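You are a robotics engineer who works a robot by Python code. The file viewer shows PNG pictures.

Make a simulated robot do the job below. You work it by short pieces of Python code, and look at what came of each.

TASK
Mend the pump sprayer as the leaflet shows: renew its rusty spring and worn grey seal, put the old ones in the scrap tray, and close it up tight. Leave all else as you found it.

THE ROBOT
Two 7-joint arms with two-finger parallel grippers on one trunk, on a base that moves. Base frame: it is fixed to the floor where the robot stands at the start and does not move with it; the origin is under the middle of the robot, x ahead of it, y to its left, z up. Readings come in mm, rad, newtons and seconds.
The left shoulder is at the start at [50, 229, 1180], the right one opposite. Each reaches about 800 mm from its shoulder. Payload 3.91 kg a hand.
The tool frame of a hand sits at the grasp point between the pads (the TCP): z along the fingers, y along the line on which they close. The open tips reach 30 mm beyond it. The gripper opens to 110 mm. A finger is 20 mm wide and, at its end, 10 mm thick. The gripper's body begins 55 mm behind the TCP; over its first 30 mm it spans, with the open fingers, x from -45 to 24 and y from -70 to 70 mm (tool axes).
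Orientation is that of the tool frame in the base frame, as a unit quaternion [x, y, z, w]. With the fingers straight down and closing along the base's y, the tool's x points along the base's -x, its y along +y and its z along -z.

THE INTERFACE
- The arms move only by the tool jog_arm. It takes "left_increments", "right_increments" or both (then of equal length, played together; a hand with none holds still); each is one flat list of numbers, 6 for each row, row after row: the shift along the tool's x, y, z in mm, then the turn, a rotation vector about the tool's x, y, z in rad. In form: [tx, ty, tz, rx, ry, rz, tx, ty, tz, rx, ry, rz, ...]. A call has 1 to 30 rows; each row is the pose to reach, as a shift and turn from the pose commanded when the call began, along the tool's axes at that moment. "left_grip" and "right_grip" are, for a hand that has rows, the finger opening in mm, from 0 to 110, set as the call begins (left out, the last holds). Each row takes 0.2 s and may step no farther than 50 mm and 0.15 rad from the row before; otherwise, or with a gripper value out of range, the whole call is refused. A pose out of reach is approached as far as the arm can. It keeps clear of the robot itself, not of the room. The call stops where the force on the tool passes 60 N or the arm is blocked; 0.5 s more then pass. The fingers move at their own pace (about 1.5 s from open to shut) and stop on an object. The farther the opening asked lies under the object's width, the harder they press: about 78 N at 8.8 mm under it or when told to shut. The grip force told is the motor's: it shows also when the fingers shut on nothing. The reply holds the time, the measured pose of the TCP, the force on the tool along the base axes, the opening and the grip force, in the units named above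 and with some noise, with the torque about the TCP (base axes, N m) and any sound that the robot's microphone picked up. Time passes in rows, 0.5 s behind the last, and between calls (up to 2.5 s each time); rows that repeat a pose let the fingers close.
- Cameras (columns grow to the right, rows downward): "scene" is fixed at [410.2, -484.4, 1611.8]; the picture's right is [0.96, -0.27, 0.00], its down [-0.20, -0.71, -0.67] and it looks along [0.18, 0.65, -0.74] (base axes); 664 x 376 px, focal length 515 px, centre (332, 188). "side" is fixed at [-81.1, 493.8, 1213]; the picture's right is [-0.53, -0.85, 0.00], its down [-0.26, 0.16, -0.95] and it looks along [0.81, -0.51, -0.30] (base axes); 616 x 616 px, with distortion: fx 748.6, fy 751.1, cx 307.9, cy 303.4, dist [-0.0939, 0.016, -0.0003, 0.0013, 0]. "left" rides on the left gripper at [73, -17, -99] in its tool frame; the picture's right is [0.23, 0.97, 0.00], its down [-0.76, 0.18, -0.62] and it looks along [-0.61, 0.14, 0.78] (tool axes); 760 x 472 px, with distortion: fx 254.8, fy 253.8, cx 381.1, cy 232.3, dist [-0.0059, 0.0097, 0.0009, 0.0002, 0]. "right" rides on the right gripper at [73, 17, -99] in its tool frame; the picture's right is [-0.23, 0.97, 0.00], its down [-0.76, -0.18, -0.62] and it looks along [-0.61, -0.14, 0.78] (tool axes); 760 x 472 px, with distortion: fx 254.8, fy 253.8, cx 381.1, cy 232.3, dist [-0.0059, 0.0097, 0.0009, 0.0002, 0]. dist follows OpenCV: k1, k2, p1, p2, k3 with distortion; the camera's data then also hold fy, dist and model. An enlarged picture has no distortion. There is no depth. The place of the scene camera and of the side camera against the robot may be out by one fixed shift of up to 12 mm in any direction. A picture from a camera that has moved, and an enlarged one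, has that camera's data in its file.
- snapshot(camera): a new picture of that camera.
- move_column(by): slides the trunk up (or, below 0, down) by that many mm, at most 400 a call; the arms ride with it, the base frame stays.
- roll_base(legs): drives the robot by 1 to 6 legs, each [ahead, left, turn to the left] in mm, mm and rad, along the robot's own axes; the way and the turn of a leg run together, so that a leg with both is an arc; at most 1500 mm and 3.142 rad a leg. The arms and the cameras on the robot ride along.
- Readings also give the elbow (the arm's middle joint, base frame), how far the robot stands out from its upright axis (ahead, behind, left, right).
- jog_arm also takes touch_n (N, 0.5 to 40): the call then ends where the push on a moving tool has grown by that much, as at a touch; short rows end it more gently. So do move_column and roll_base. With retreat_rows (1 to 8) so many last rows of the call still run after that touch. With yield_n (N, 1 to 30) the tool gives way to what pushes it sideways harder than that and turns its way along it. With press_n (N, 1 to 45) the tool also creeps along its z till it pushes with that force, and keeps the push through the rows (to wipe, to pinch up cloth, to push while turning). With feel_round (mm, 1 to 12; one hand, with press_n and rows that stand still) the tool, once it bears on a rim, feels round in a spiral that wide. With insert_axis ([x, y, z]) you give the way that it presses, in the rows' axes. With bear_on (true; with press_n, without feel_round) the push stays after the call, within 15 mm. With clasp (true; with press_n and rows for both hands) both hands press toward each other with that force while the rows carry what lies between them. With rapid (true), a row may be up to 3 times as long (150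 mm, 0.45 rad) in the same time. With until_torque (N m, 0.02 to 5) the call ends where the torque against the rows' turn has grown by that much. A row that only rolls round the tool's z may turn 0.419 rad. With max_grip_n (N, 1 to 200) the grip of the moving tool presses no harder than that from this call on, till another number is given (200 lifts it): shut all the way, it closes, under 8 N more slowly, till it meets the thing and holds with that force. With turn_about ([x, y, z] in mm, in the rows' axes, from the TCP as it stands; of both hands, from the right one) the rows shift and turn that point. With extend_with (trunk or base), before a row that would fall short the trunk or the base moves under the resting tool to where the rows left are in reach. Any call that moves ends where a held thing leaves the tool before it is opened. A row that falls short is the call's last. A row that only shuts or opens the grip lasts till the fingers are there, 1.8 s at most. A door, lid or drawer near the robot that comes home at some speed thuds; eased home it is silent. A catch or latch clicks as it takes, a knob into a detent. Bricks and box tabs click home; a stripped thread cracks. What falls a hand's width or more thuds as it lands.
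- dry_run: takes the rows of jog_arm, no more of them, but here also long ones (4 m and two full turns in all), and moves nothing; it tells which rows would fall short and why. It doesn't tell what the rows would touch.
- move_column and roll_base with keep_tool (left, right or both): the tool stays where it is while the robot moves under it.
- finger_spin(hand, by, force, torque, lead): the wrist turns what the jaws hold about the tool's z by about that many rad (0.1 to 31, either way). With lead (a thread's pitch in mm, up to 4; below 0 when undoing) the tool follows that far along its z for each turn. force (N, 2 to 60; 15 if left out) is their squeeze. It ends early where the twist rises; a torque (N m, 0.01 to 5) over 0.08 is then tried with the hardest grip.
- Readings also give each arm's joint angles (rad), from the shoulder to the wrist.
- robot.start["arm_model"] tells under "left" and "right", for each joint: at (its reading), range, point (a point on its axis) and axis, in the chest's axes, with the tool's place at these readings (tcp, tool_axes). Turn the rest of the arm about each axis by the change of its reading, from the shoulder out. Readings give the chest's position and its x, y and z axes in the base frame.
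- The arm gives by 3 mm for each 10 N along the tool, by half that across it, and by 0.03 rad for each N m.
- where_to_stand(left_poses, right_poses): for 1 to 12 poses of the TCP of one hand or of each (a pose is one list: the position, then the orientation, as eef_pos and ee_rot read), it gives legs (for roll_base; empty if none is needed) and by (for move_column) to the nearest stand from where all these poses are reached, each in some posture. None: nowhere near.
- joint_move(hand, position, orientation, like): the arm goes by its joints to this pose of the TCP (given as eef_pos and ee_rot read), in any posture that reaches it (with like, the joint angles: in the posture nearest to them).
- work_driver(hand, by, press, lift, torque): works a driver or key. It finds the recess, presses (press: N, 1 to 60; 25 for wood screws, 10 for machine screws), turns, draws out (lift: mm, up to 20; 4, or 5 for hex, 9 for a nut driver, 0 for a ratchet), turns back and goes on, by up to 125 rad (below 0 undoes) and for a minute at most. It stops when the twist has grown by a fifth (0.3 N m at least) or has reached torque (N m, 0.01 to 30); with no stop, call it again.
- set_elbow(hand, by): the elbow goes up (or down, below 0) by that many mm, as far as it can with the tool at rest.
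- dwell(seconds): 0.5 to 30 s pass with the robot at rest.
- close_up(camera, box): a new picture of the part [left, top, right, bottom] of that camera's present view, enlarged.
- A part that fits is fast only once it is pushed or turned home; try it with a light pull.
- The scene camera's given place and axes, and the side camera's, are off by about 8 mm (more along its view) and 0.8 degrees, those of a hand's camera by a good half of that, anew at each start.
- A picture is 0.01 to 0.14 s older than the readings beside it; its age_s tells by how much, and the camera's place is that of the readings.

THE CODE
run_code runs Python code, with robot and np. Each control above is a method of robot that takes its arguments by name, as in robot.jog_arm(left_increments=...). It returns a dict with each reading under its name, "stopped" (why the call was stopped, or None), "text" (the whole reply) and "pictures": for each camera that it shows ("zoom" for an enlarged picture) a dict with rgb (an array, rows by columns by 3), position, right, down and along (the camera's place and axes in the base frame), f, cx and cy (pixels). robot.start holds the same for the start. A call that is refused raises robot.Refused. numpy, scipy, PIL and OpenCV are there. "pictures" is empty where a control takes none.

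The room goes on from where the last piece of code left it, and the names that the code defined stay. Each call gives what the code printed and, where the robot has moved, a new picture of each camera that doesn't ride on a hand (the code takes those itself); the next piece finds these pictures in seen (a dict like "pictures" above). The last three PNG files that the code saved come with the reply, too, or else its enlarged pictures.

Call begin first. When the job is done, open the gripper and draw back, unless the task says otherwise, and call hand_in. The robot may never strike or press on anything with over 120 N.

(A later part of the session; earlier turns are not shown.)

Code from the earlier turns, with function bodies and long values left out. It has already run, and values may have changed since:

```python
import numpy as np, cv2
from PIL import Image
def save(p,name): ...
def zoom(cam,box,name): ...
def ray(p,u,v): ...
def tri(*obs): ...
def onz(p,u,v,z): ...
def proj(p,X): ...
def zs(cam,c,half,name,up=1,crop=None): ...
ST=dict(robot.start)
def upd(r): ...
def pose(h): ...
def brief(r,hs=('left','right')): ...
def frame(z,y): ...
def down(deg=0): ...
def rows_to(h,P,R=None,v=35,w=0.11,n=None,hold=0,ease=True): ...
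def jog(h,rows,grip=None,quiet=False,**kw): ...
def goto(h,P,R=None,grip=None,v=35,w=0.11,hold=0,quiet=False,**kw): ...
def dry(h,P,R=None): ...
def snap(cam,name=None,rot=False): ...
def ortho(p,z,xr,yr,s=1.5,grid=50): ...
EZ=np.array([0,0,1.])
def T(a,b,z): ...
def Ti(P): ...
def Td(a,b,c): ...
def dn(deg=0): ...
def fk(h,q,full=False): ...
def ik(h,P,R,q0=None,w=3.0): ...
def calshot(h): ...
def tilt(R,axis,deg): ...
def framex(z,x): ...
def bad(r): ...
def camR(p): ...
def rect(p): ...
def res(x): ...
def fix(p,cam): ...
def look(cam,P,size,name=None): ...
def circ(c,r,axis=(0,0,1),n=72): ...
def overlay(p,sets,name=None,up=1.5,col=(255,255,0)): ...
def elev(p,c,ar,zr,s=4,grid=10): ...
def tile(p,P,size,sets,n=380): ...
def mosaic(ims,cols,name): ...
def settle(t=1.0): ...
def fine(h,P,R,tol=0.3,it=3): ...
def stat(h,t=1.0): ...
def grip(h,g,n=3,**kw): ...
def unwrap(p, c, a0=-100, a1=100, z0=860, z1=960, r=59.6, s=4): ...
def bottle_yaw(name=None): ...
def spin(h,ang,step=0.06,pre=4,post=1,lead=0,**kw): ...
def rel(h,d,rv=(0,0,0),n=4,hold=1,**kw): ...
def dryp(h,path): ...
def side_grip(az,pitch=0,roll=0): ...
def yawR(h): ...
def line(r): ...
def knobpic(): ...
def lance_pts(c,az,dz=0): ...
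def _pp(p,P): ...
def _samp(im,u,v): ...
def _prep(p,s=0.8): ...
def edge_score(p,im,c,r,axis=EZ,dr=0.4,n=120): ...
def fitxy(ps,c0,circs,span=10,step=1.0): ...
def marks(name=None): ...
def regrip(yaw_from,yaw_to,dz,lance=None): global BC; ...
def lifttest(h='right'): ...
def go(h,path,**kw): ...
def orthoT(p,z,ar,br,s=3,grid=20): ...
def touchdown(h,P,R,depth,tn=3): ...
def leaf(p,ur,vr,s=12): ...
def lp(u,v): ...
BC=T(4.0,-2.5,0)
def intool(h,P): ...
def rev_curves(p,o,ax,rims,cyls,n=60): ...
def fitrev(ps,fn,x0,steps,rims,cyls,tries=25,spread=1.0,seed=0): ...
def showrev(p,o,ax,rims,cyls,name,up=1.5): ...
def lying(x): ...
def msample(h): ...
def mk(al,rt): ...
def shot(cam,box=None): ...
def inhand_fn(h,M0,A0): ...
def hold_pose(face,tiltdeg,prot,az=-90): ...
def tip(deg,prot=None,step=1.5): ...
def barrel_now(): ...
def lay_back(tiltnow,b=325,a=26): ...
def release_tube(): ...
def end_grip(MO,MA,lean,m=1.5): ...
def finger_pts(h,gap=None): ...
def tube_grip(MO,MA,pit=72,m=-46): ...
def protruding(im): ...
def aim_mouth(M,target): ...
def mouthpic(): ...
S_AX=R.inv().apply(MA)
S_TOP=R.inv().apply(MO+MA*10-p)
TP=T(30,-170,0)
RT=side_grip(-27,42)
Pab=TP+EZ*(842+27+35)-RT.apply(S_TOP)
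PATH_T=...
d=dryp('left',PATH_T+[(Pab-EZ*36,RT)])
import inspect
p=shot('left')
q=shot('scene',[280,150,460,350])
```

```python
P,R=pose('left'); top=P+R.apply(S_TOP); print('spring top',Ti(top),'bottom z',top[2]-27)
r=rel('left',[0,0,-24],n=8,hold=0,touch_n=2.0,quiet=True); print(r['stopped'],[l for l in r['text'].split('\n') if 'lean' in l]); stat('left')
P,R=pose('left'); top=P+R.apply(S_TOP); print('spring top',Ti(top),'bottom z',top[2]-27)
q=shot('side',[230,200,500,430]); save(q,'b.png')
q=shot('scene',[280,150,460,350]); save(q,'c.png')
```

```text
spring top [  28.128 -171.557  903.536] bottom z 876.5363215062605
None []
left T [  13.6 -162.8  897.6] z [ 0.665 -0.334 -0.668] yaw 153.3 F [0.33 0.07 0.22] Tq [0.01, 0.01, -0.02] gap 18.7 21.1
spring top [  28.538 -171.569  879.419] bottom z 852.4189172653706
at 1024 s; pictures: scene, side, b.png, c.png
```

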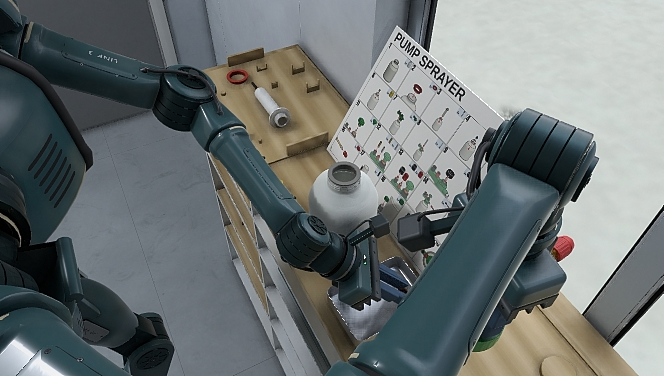

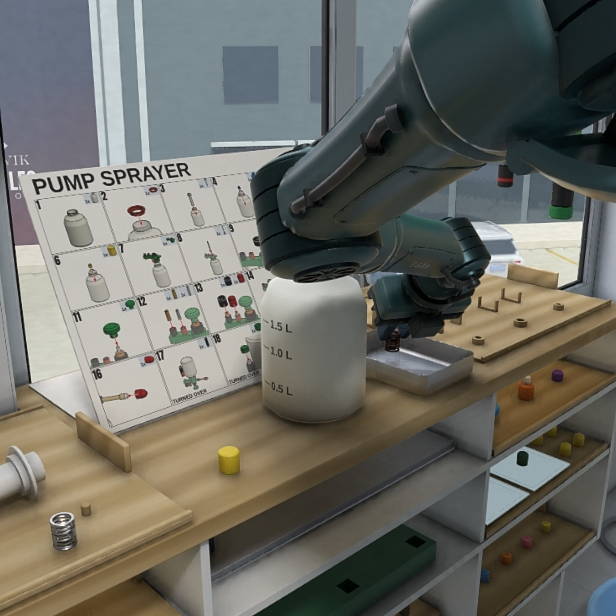

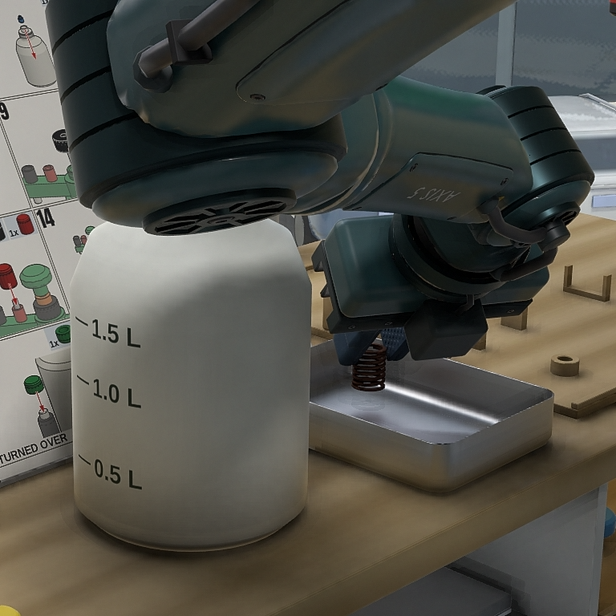

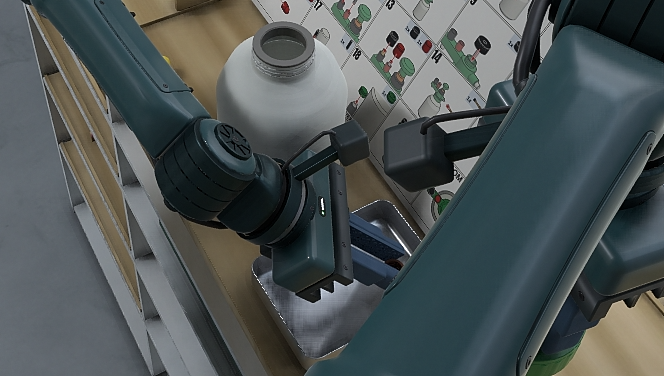

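```python
r=rel('left',[0,0,-13],n=13,hold=0,touch_n=1.2,quiet=True); print(r['stopped'],[l for l in r['text'].split('\n') if 'lean' in l]); stat('left')
P,R=pose('left'); top=P+R.apply(S_TOP); print('spring top',Ti(top),'bottom z',top[2]-27)
q=shot('side',[330,280,470,400]); save(q,'b.png')
q=look('left',top,120,'c.png')
```

```text
stopped in row 13 (left hand): the force on the tool changed by as much as was asked; the commanded pose now lies on the row's line, as far along as the tool got []
left T [  13.6 -162.6  886.1] z [ 0.666 -0.335 -0.666] yaw 153.2 F [ 0.06 -0.36  0.62] Tq [0.03, 0.01, -0.03] gap 18.7 20.5
spring top [  28.61  -171.404  867.961] bottom z 840.9610474103653
at 1029 s; pictures: scene, side, b.png, c.png
```

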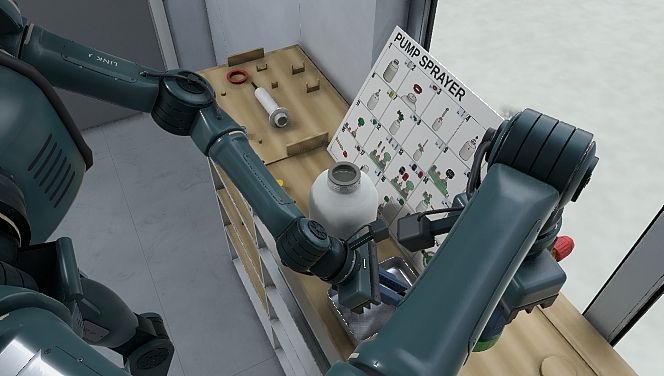

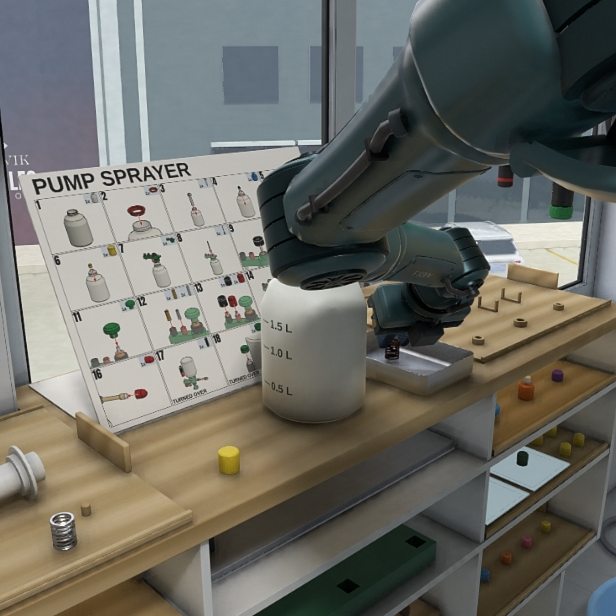

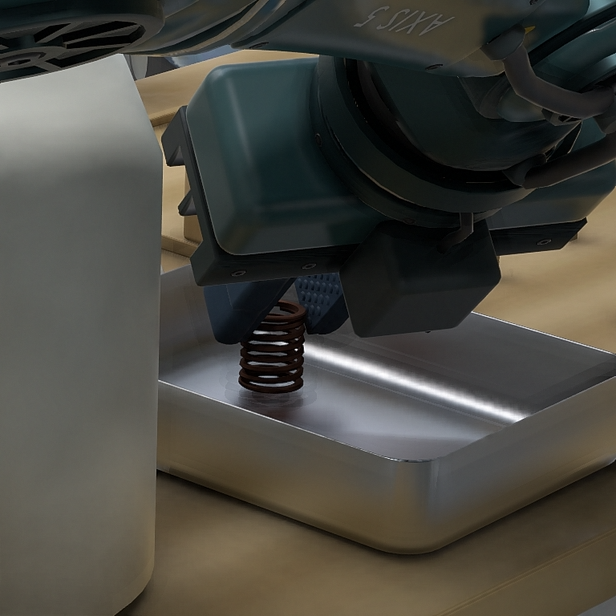

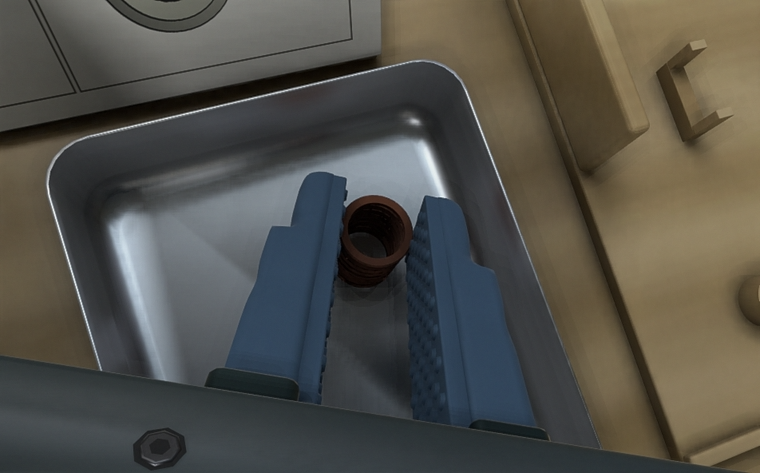

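```python
grip('left',28,n=4,quiet=True); settle()
r=rel('left',[0,0,40],n=8,quiet=True); print(r['stopped'])
q=look('left',T(28.6,-171.4,855),160,'c.png')
r=go('left',[(T(-5,-162,985),RT)],v=20); stat('left')
q=shot('side',[330,280,470,400]); save(q,'b.png')
```

```text
None
left T [  -6.4 -162.4  983.9] z [ 0.663 -0.339 -0.667] yaw 152.8 F [ 0.1   0.29 -0.05] Tq [-0.05, 0.02, 0.0] gap 27.7 0.1
at 1035 s; pictures: scene, side, c.png, b.png
```

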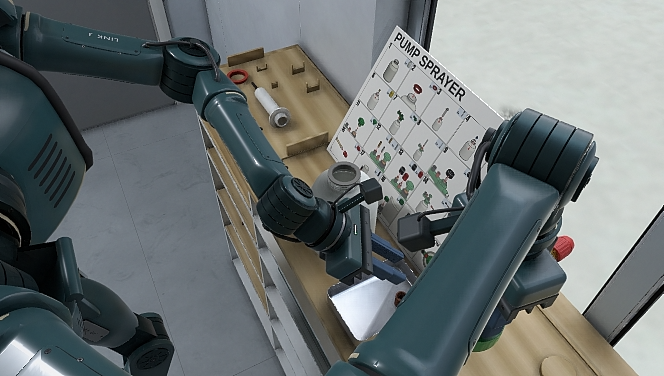

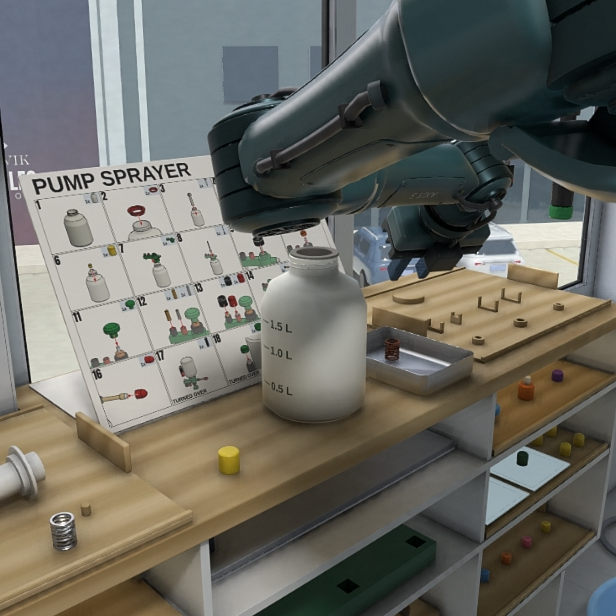

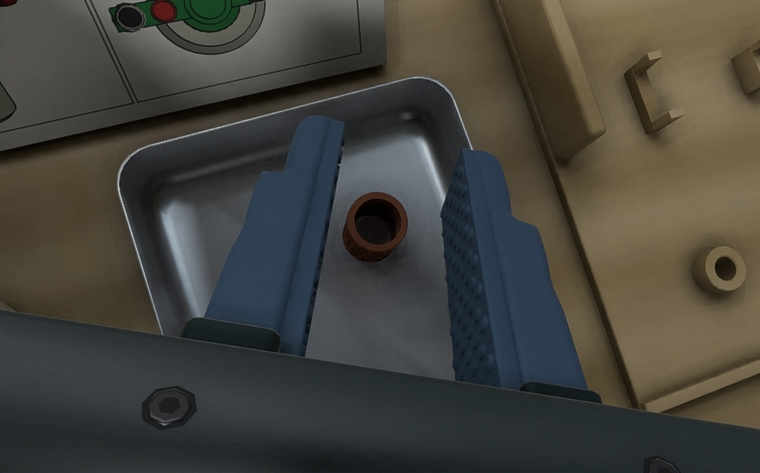

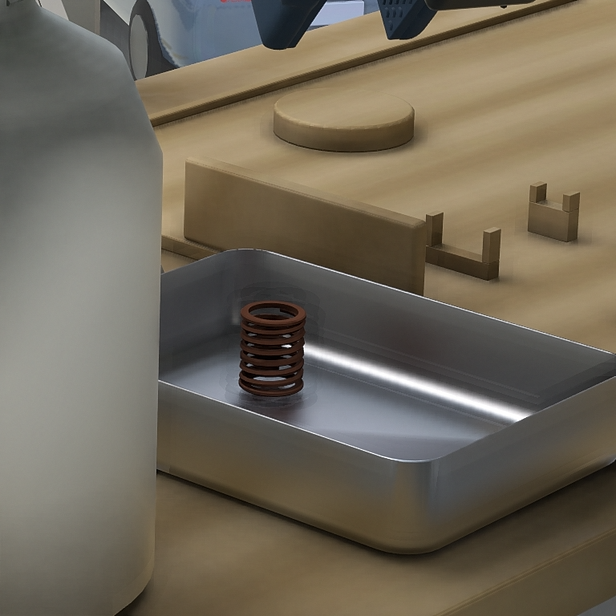

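```python
go('left',[(T(-60,-160,1030),RT),(T(-120,20,1090),side_grip(-35,52))],v=25)
stat('left'); print(ST['left_joint angles'])
for az in (-30,-60,-90):
    print('az',az)
    dryp('left',[(T(-20,0,1140),side_grip(az,90)),(T(4,-2.5,1050),side_grip(az,90)),(T(4,-2.5,1110),side_grip(az,90)),(T(-35,-150,1100),side_grip(az,75)),(T(-40,-145,885),side_grip(az,70))])
```

```text
left T [-117.3   19.4 1088.9] z [ 0.502 -0.354 -0.79 ] yaw 144.9 F [0.17 0.03 0.03] Tq [0.01, 0.0, 0.01] gap 27.7 0.0
[1.365, 0.45, -1.445, 2.26, -2.3, 1.449, 1.173]
az -30
dry left every row is in reach
az -60
dry left every row is in reach
az -90
dry left every row is in reach
at 1039 s; pictures: scene, side
```

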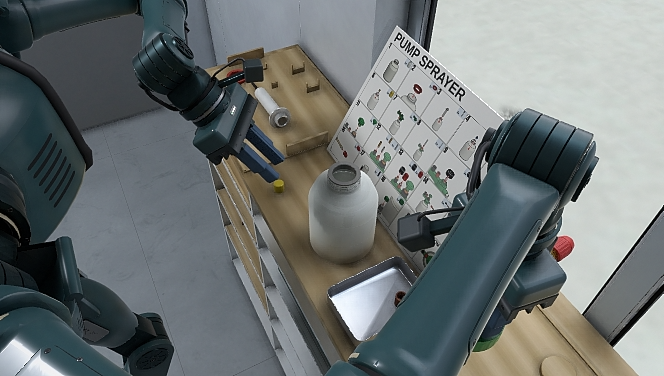

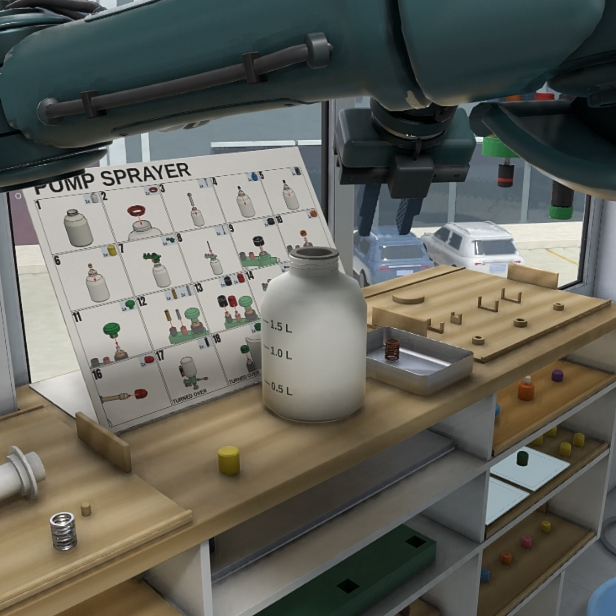

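```python
RS=side_grip(-43,90)
go('left',[(T(-70,10,1130),side_grip(-40,75)),(BC+EZ*1110,RS)],v=25,grip=64)
go('left',[(BC+EZ*1075,RS)],v=10); stat('left'); print(ST['left_joint angles'])
pl=look('left',BC+EZ*1022,90)
c=fitxy(pl,BC,[(26.65,1022.7),(19,1022.7)],5,0.5); print(Ti(c),Ti(BC))
overlay(pl,[circ(c+EZ*1022.7,26.65),circ(c+EZ*1022.7,19)],'a.png'); save(pl,'b.png')
q=look('side',BC+EZ*1030,90,'c.png')
```

```text
left T [   3.6   -1.7 1075.4] z [ 0.003  0.001 -1.   ] yaw 136.9 F [-0.06 -0.03 -0.17] Tq [0.02, -0.02, 0.0] gap 63.9 0.1
[1.51, 0.052, -1.435, 1.201, -1.681, 1.67, 0.389]
[ 7.006 -4.058  0.   ] [ 4.  -2.5  0. ]
at 1044 s; pictures: scene, side, a.png, b.png, c.png
```

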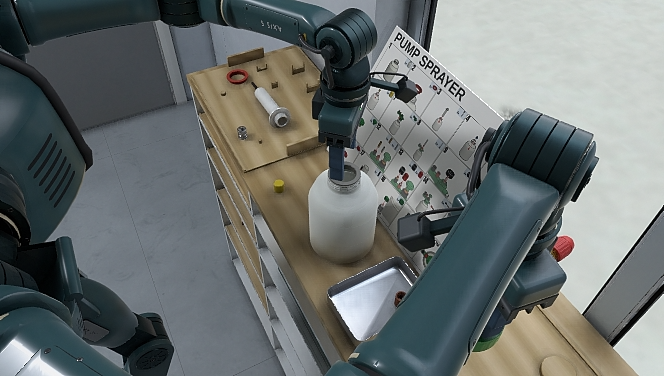

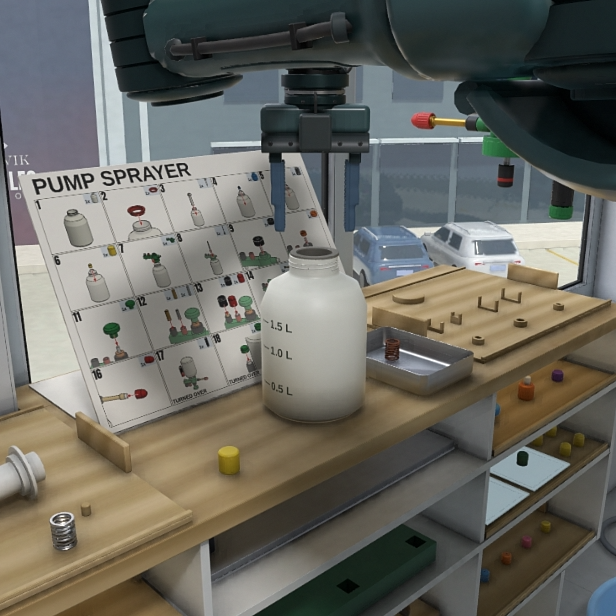

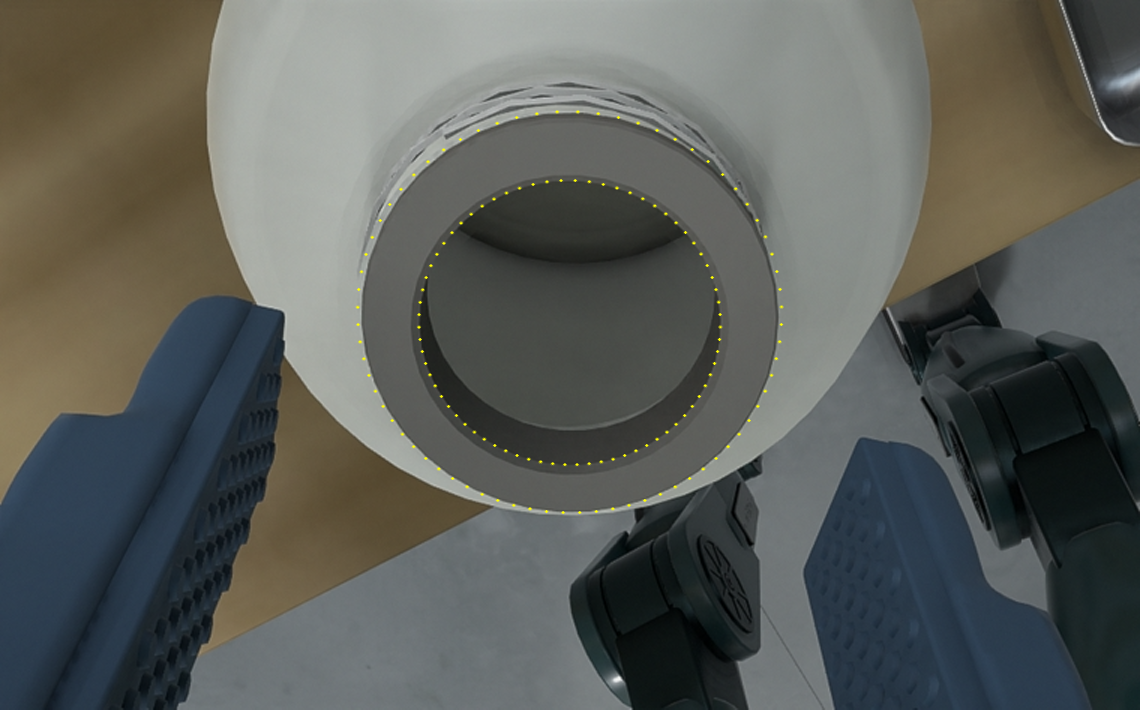

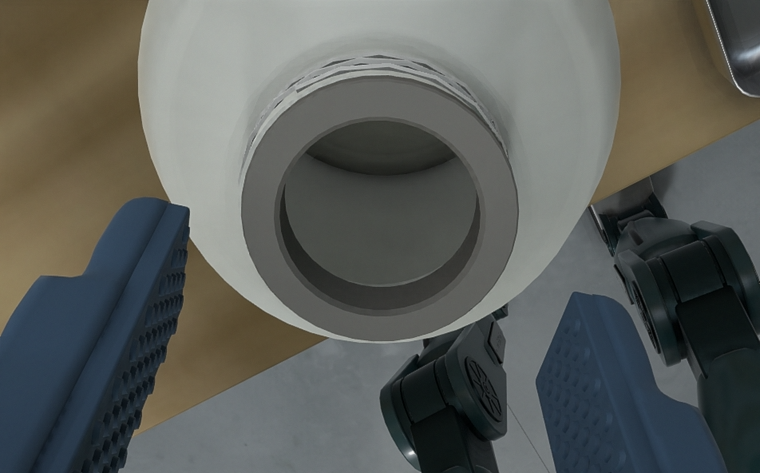

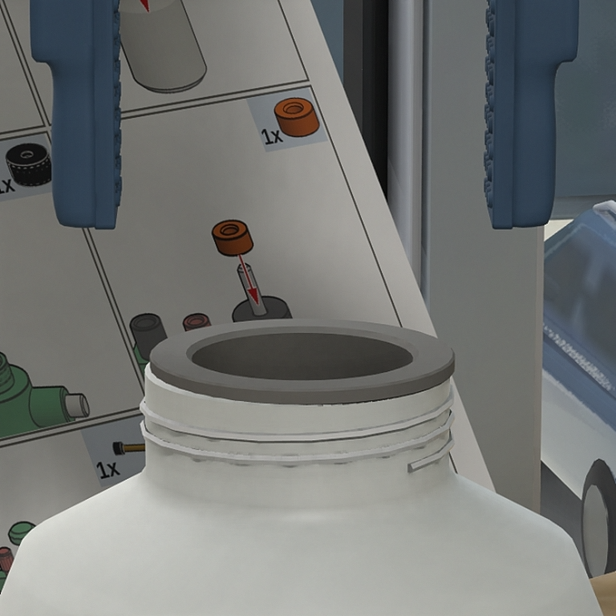

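```python
grip('left',42,n=3,quiet=True); settle()
P0=pose('left')[0]
goto('left',T(5.5,-3.2,1058),RS,v=6,quiet=True); settle()
r=rel('left',[0,0,-10],n=14,hold=0,touch_n=1.5,quiet=True); print(r['stopped']); stat('left')
ZT=pose('left')[0][2]
q=look('side',BC+EZ*1022,70,'c.png')
pl=look('left',BC+EZ*1022,90,'a.png')
```

```text
stopped in row 12 (left hand): the force on the tool changed by as much as was asked; the commanded pose now lies on the row's line, as far along as the tool got
left T [   5.8   -4.4 1052.1] z [ 0.     0.004 -1.   ] yaw 137.1 F [-0.01  0.21  1.61] Tq [-0.02, 0.01, 0.0] gap 41.7 0.0
at 1053 s; pictures: scene, side, c.png, a.png
```

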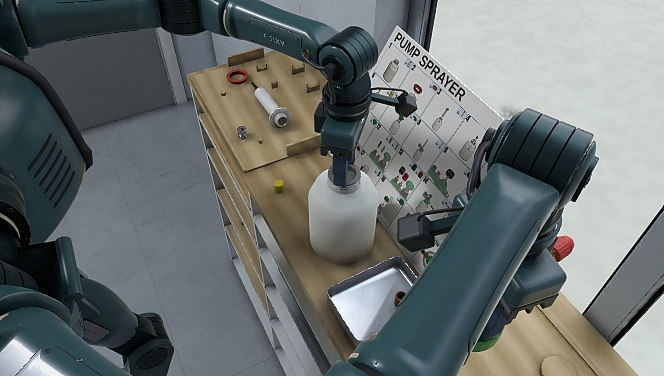

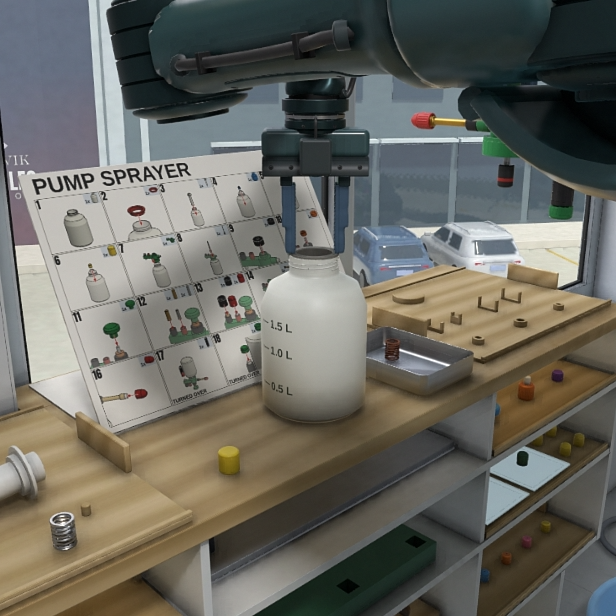

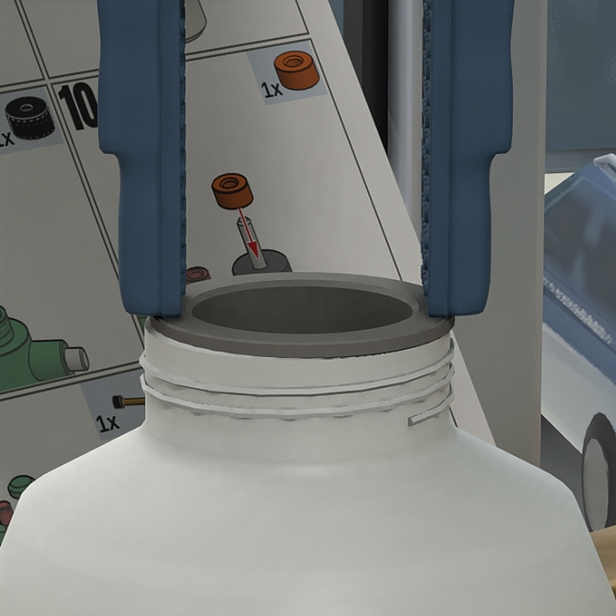

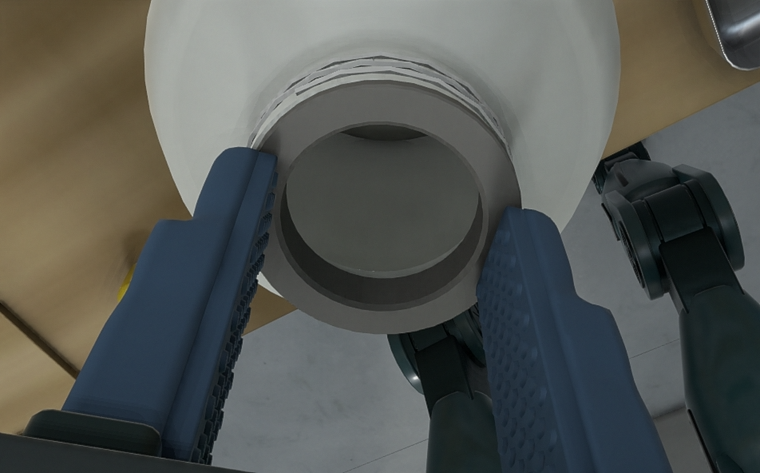

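```python
P,R=pose('left'); zt=P[2]-30
c=fitxy(pl,BC,[(26.3,zt),(19.8,zt)],5,0.5); print(Ti(c),Ti(P), R.inv().apply(c+EZ*zt-P))
overlay(pl,[circ(c+EZ*zt,26.3),circ(c+EZ*zt,19.8)],'a.png')
d=c-P; d[2]=0
rel('left',d+EZ*3,n=3,quiet=True); grip('left',60,n=3,quiet=True); stat('left')
rel('left',[0,0,-4.8],n=5,hold=2,quiet=True); stat('left')
q=look('side',BC+EZ*1022,70,'c.png')
```

```text
[ 5.882 -4.329  0.   ] [   5.761   -4.393 1052.1  ] [ 0.135 -0.03  30.   ]
left T [   4.9   -5.8 1054.3] z [ 0.     0.004 -1.   ] yaw 137.1 F [ 0.16  0.03 -0.22] Tq [-0.03, -0.02, 0.02] gap 59.4 0.1
left T [   3.9   -4.1 1048. ] z [ 0.     0.004 -1.   ] yaw 137.1 F [ 0.32 -0.65 -0.06] Tq [0.01, 0.01, -0.03] gap 59.4 0.0
at 1059 s; pictures: scene, side, a.png, c.png
```

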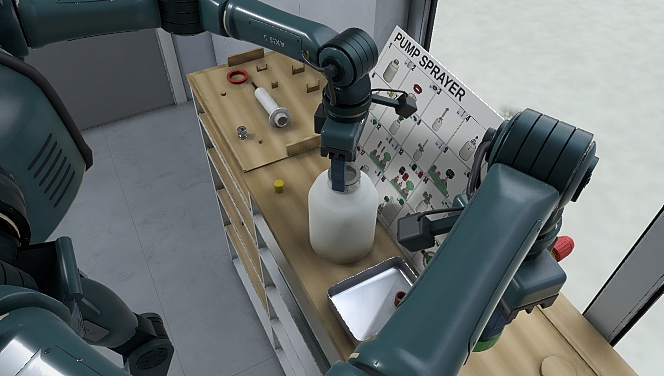

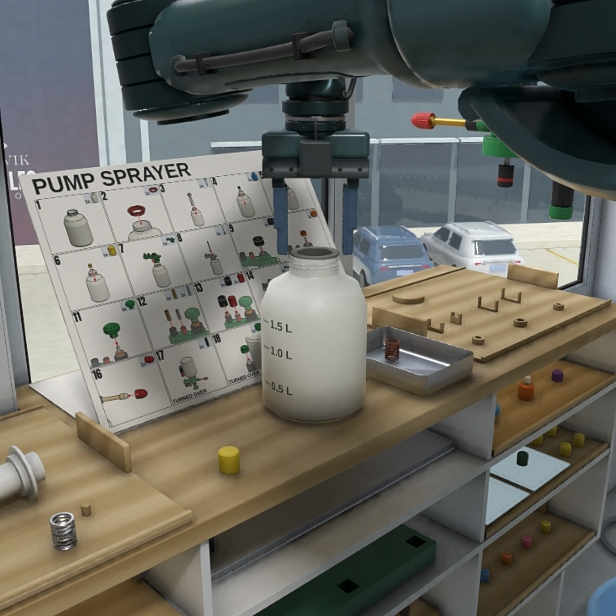

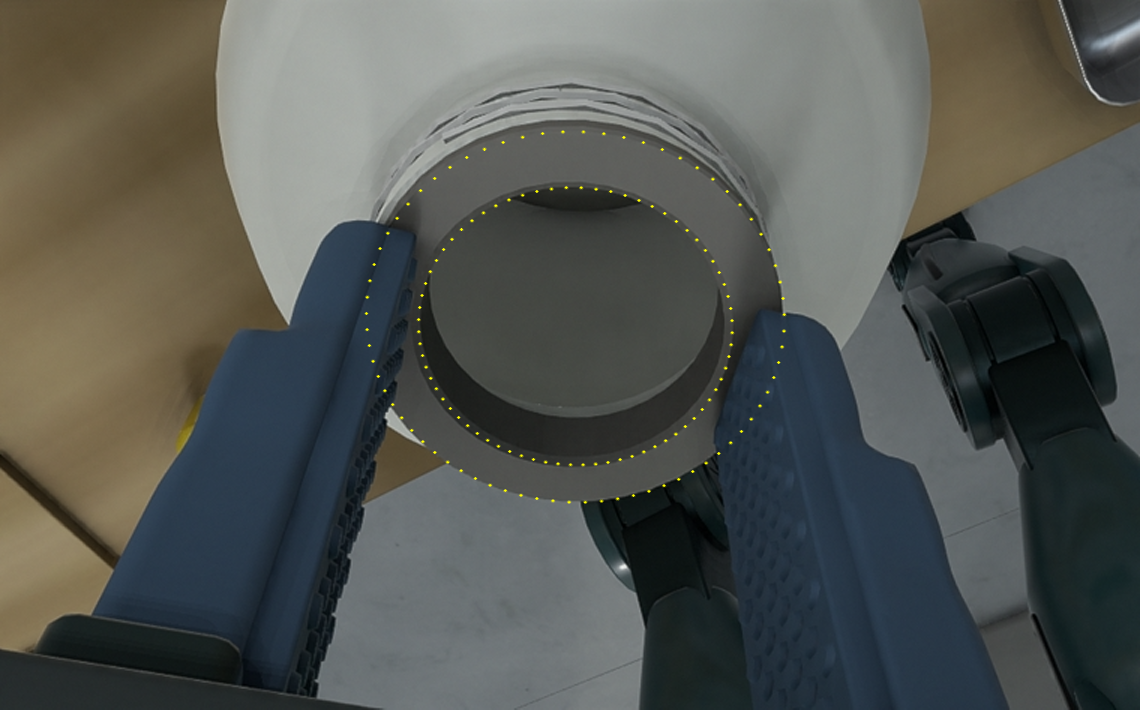

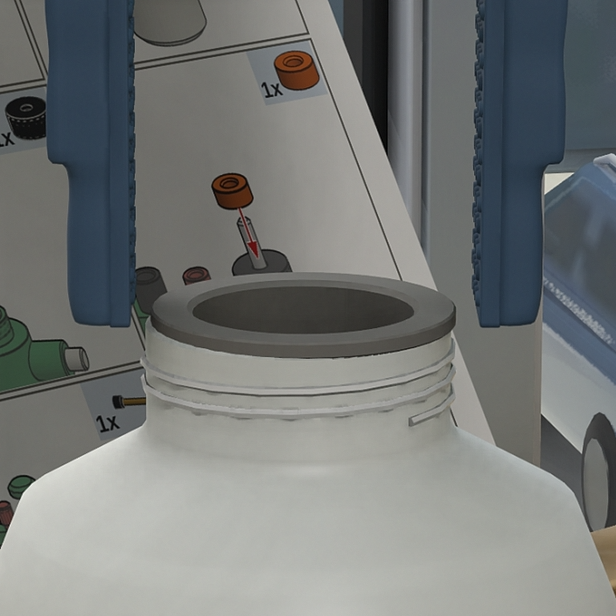

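```python
rel('left',[0,0,-0.4],n=2,hold=2,quiet=True)
grip('left',40,n=8,max_grip_n=10,quiet=True); stat('left')
q1=look('side',BC+EZ*1022,70,'b.png')
r=rel('left',[0,0,3.5],n=6,hold=2,quiet=True); print(r['stopped']); stat('left')
q=look('side',BC+EZ*1022,70,'c.png')
```

```text
left T [   4.4   -3.4 1048.4] z [ 0.     0.004 -1.   ] yaw 137.2 F [0.19 0.23 0.4 ] Tq [-0.03, 0.0, 0.04] gap 53.0 11.9
None
left T [   4.9   -5.1 1051.9] z [ 0.     0.004 -1.   ] yaw 137.2 F [-0.17  0.79  0.34] Tq [-0.03, -0.02, 0.0] gap 53.0 11.6
at 1066 s; pictures: scene, side, b.png, c.png
```

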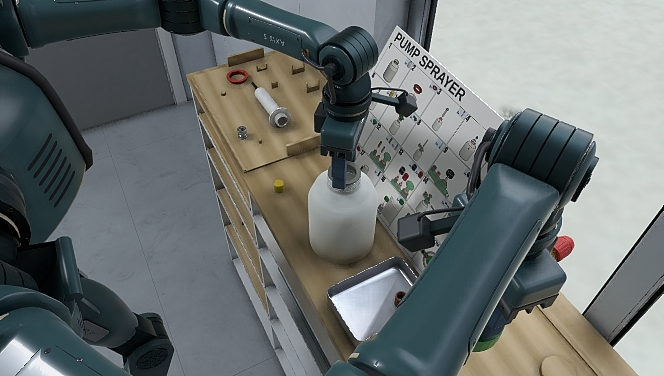

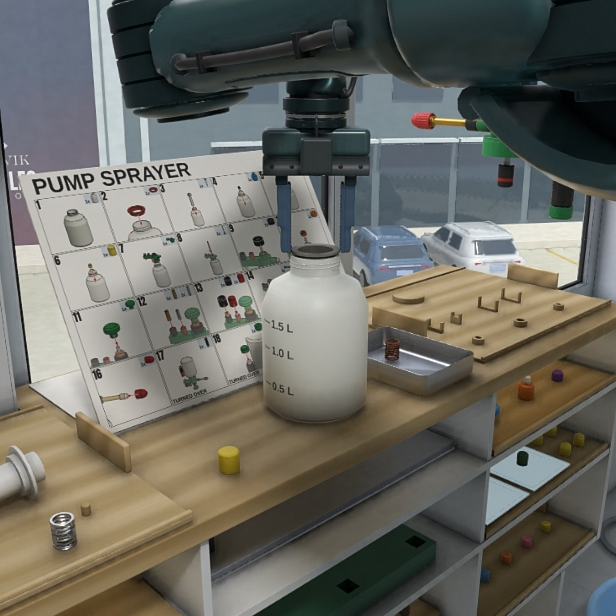

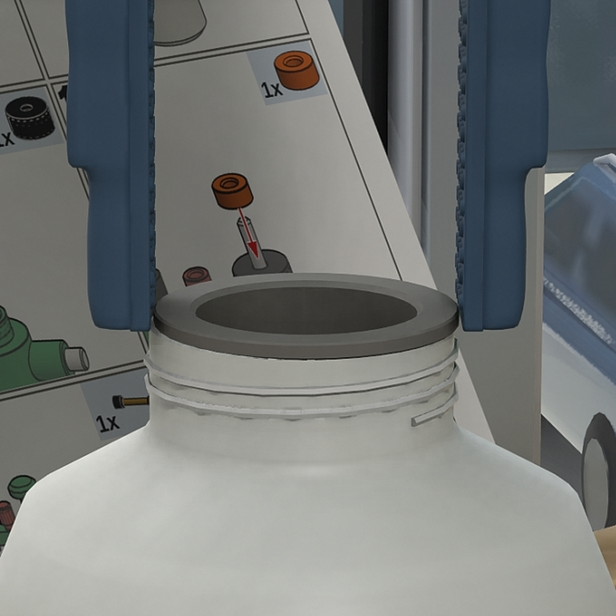

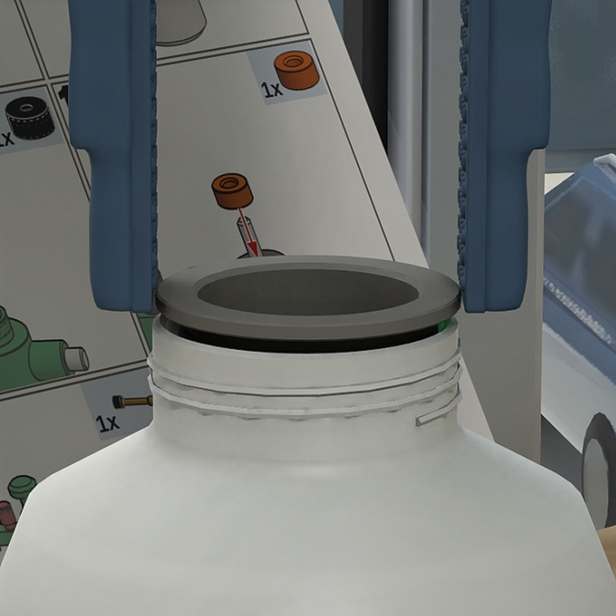

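```python
LFT=Td(np.cos(np.radians(47)),np.sin(np.radians(47)),0); FWD=Td(np.cos(np.radians(-43)),np.sin(np.radians(-43)),0)
rel('left',LFT*1.0,n=3,hold=1,quiet=True)
r=rel('left',[0,0,8],n=10,hold=1,quiet=True); stat('left')
q=look('side',BC+EZ*1022,70,'b.png')
r=rel('left',[0,0,20],n=6,hold=1,quiet=True); stat('left')
q=look('side',BC+EZ*1030,70,'c.png')
pl=look('left',BC+EZ*1030,110,'a.png')
```

```text
left T [   4.6   -3.  1059.5] z [ 0.     0.004 -1.   ] yaw 137.2 F [ 0.25 -0.26 -0.4 ] Tq [-0.01, -0.04, 0.0] gap 53.0 11.8
left T [   6.    -3.4 1079.5] z [ 0.     0.004 -1.   ] yaw 137.2 F [-0.17  0.19 -0.47] Tq [0.03, 0.0, -0.01] gap 53.0 12.1
at 1073 s; pictures: scene, side, b.png, c.png, a.png
```

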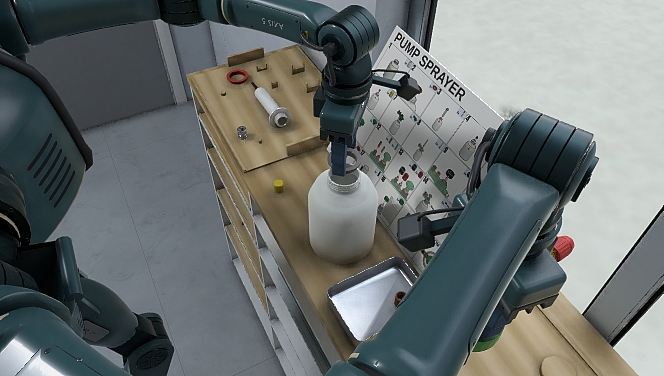

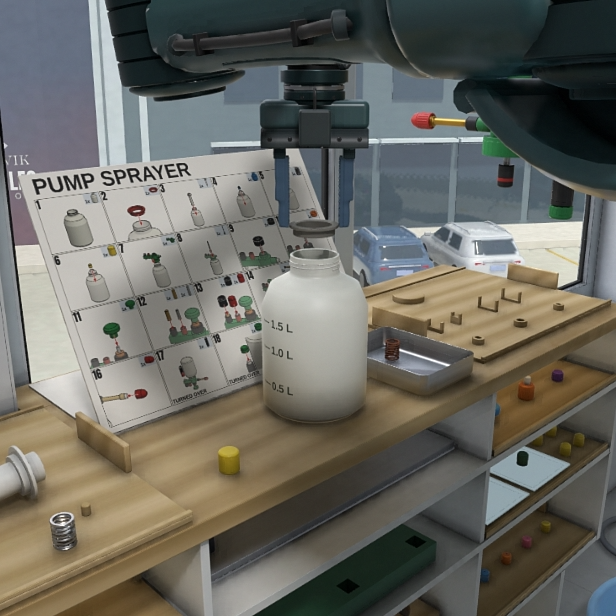

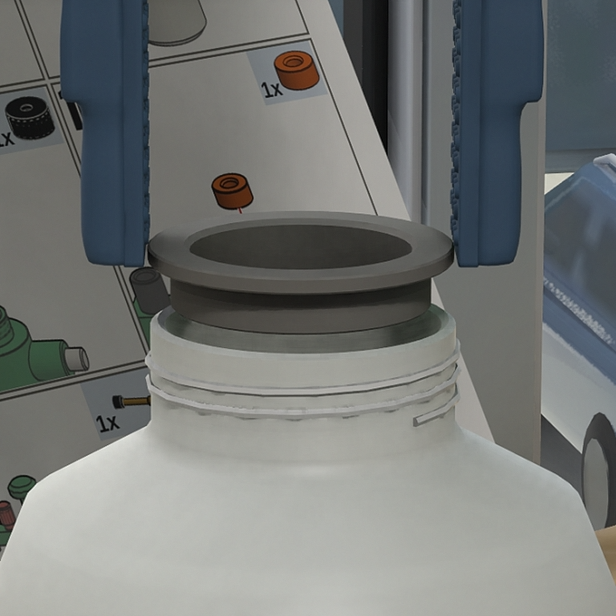

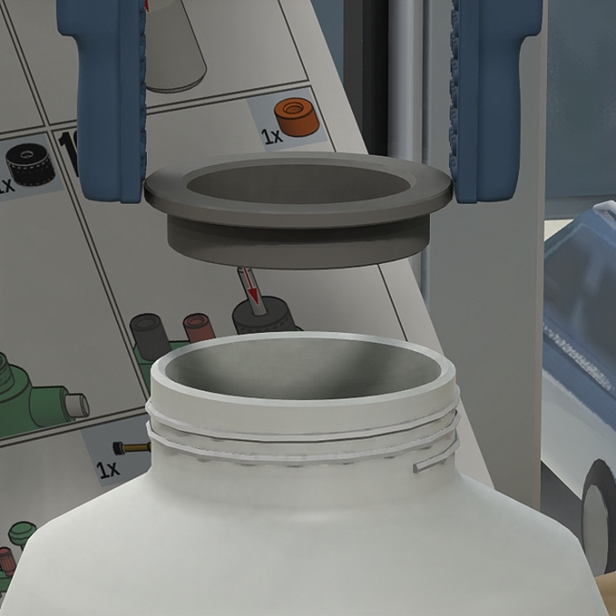

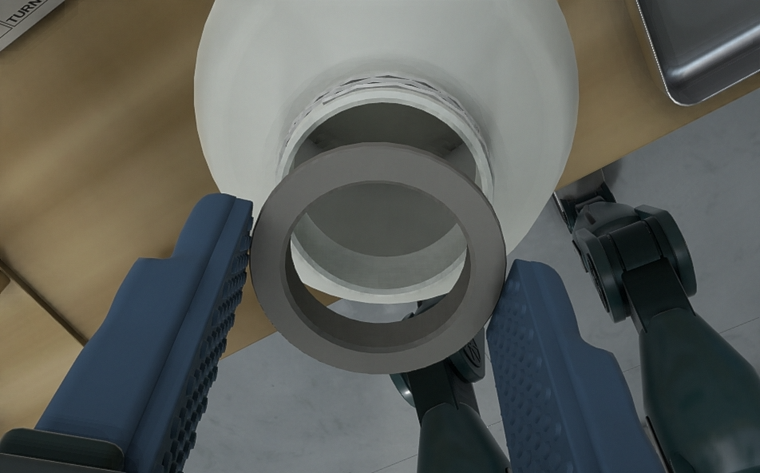

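```python
SC=np.array([0,0,28.0+10.3])   # centre of skirt bottom in tool frame
def seal_pose(c,R): return c-R.apply(SC)
for pitch in (90,85,80,72):
    R=side_grip(-30,pitch)
    print(pitch, ik('left',seal_pose(T(-28,-154,845),R),R))
    dryp('left',[(T(-28,-154,1080),R),(seal_pose(T(-28,-154,920),R),R),(seal_pose(T(-28,-154,843),R),R)])
```

```text
90 (array([ 1.162, -0.371, -1.572,  0.709, -1.938,  1.328,  0.593]), 31.1)
dry left left hand would fall short: row 1, 2, 3 (row 1: joint 2 at its end (1 is at the shoulder); short by 12.0 mm and 0.017 rad; no clear posture reaches the last pose from here; it does with the base 100.0 mm ahead and 0.0 to the left; it does with the tool turned by [-0.175, -0.489, 0.0] rad about the base axes; with extend_with the robot looks for a place from which the rows are in reach)
85 (array([ 1.147, -0.371, -1.572,  0.734, -2.007,  1.284,  0.631]), 17.2)
dry left left hand would fall short: row 3 (row 3: joint 2 at its end (1 is at the shoulder); short by 76.0 mm and 0.0 rad; the last pose is in reach with the trunk moved by -100.0 mm; with extend_with the robot looks for a place from which the rows are in reach)
80 (array([ 1.131, -0.371, -1.579,  0.76 , -2.079,  1.239,  0.676]), 3.7)
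dry left every row is in reach
72 (array([ 1.149, -0.285, -1.678,  0.957, -2.157,  1.141,  0.856]), 0.0)
dry left every row is in reach
at 1073 s; pictures: scene, side
```

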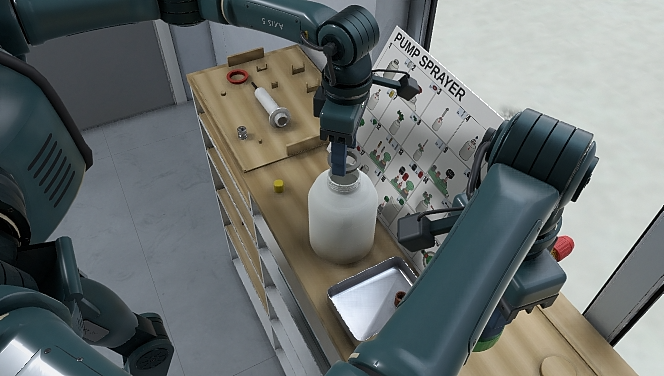

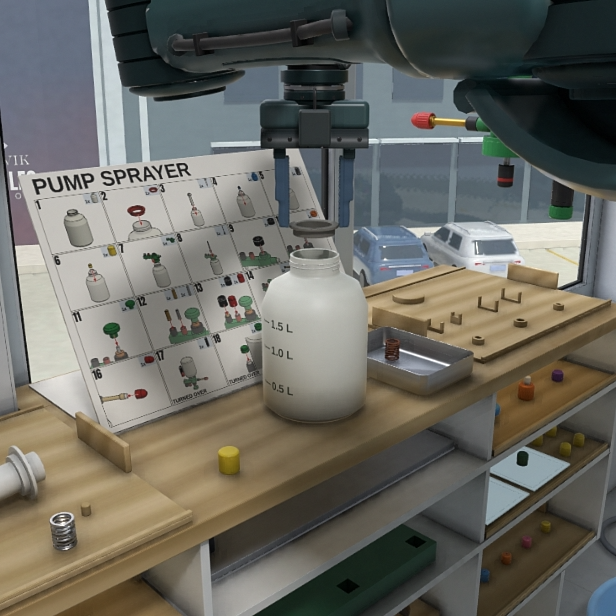

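```python
P,R=pose('right'); print('right cam',Ti(P+R.apply([73,17,-99])))
R74=side_grip(-30,74)
go('left',[(T(-50,-80,1085),side_grip(-35,80)),(T(-50,-148,1040),R74),(seal_pose(T(-28,-154,900),R74),R74)],v=16,w=0.07)
stat('left'); print(ST['left_joint angles'])
pl=shot('left'); im=orthoT(pl,867,(-110,110),(-240,-70),s=3); Image.fromarray(im).save('a.png'); save(pl,'b.png')
q=shot('side',[330,240,490,400]); save(q,'c.png')
```

```text
right cam [ -89.917 -312.682 1266.558]
left T [ -35.9 -148.1  937.8] z [ 0.24  -0.143 -0.96 ] yaw 150.0 F [ 0.23 -0.18  0.13] Tq [-0.02, 0.0, -0.01] gap 53.0 12.1
[1.279, -0.267, -1.653, 1.04, -2.026, 1.232, 0.866]
at 1080 s; pictures: scene, side, a.png, b.png, c.png
```

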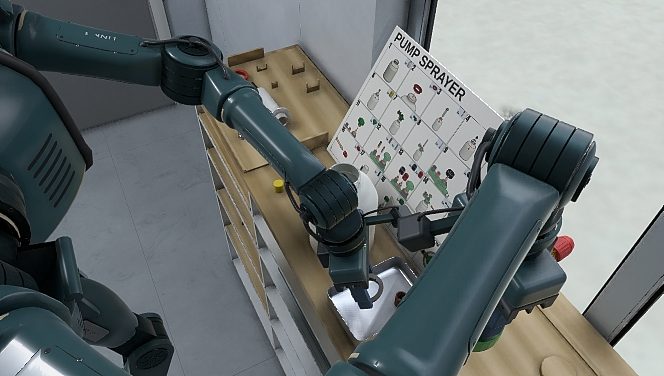

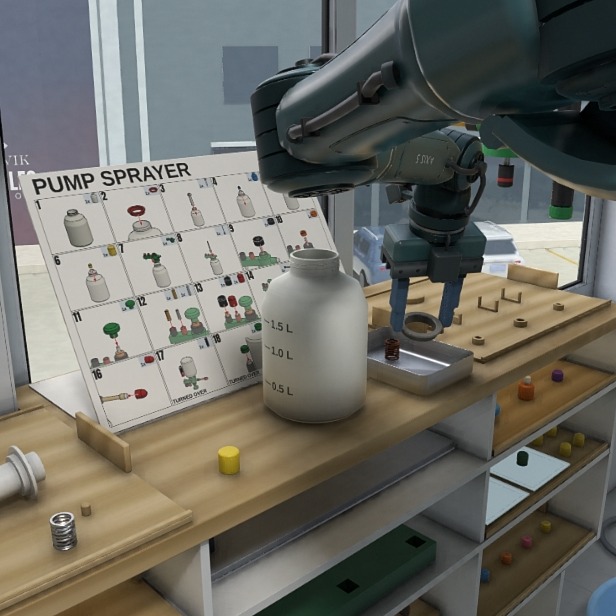

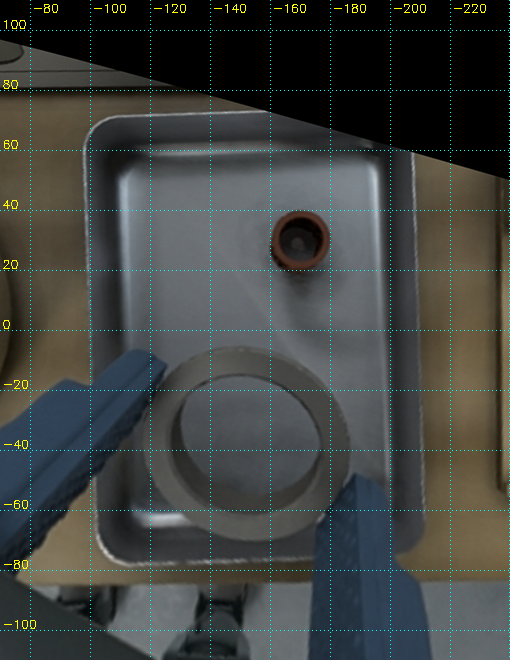

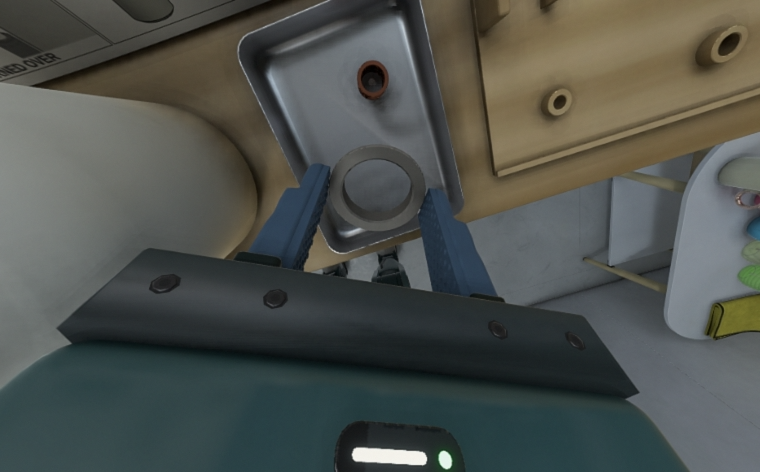

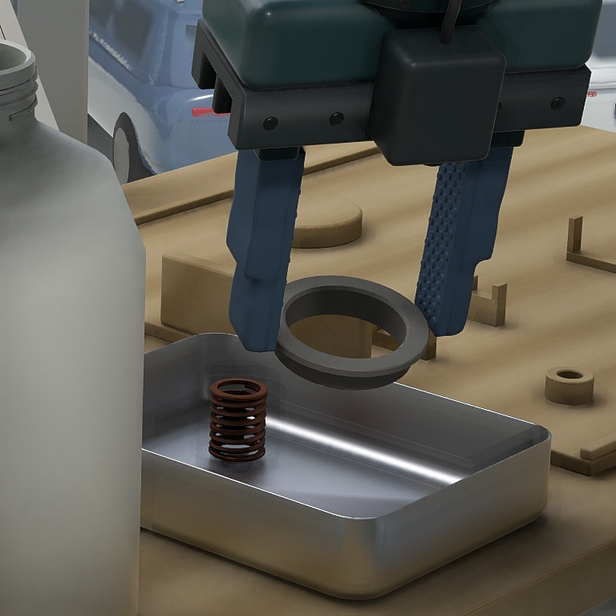

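```python
r=goto('left',seal_pose(T(-26,-153,858),R74),R74,v=8,touch_n=2,quiet=True); print(r['stopped']); stat('left')
r=rel('left',[0,0,-17],n=14,hold=0,touch_n=1.3,quiet=True); print(r['stopped']); stat('left')
P,R=pose('left'); print(Ti(P+R.apply(SC)))
q=shot('side',[350,280,490,410]); save(q,'c.png'); look('left',P+R.apply(SC),120,'b.png');
```

```text
None
left T [ -36.3 -148.   893.7] z [ 0.234 -0.132 -0.963] yaw 150.0 F [ 0.18 -0.11  0.31] Tq [0.02, 0.02, 0.0] gap 53.0 11.7
stopped in row 8 (left hand): the force on the tool changed by as much as was asked; the commanded pose now lies on the row's line, as far along as the tool got
left T [ -35.7 -148.5  887.1] z [ 0.234 -0.132 -0.963] yaw 150.0 F [ 0.01  0.32 -0.03] Tq [0.0, 0.0, -0.02] gap 53.0 11.6
[ -26.737 -153.573  850.21 ]
at 1086 s; pictures: scene, side, c.png, b.png
```

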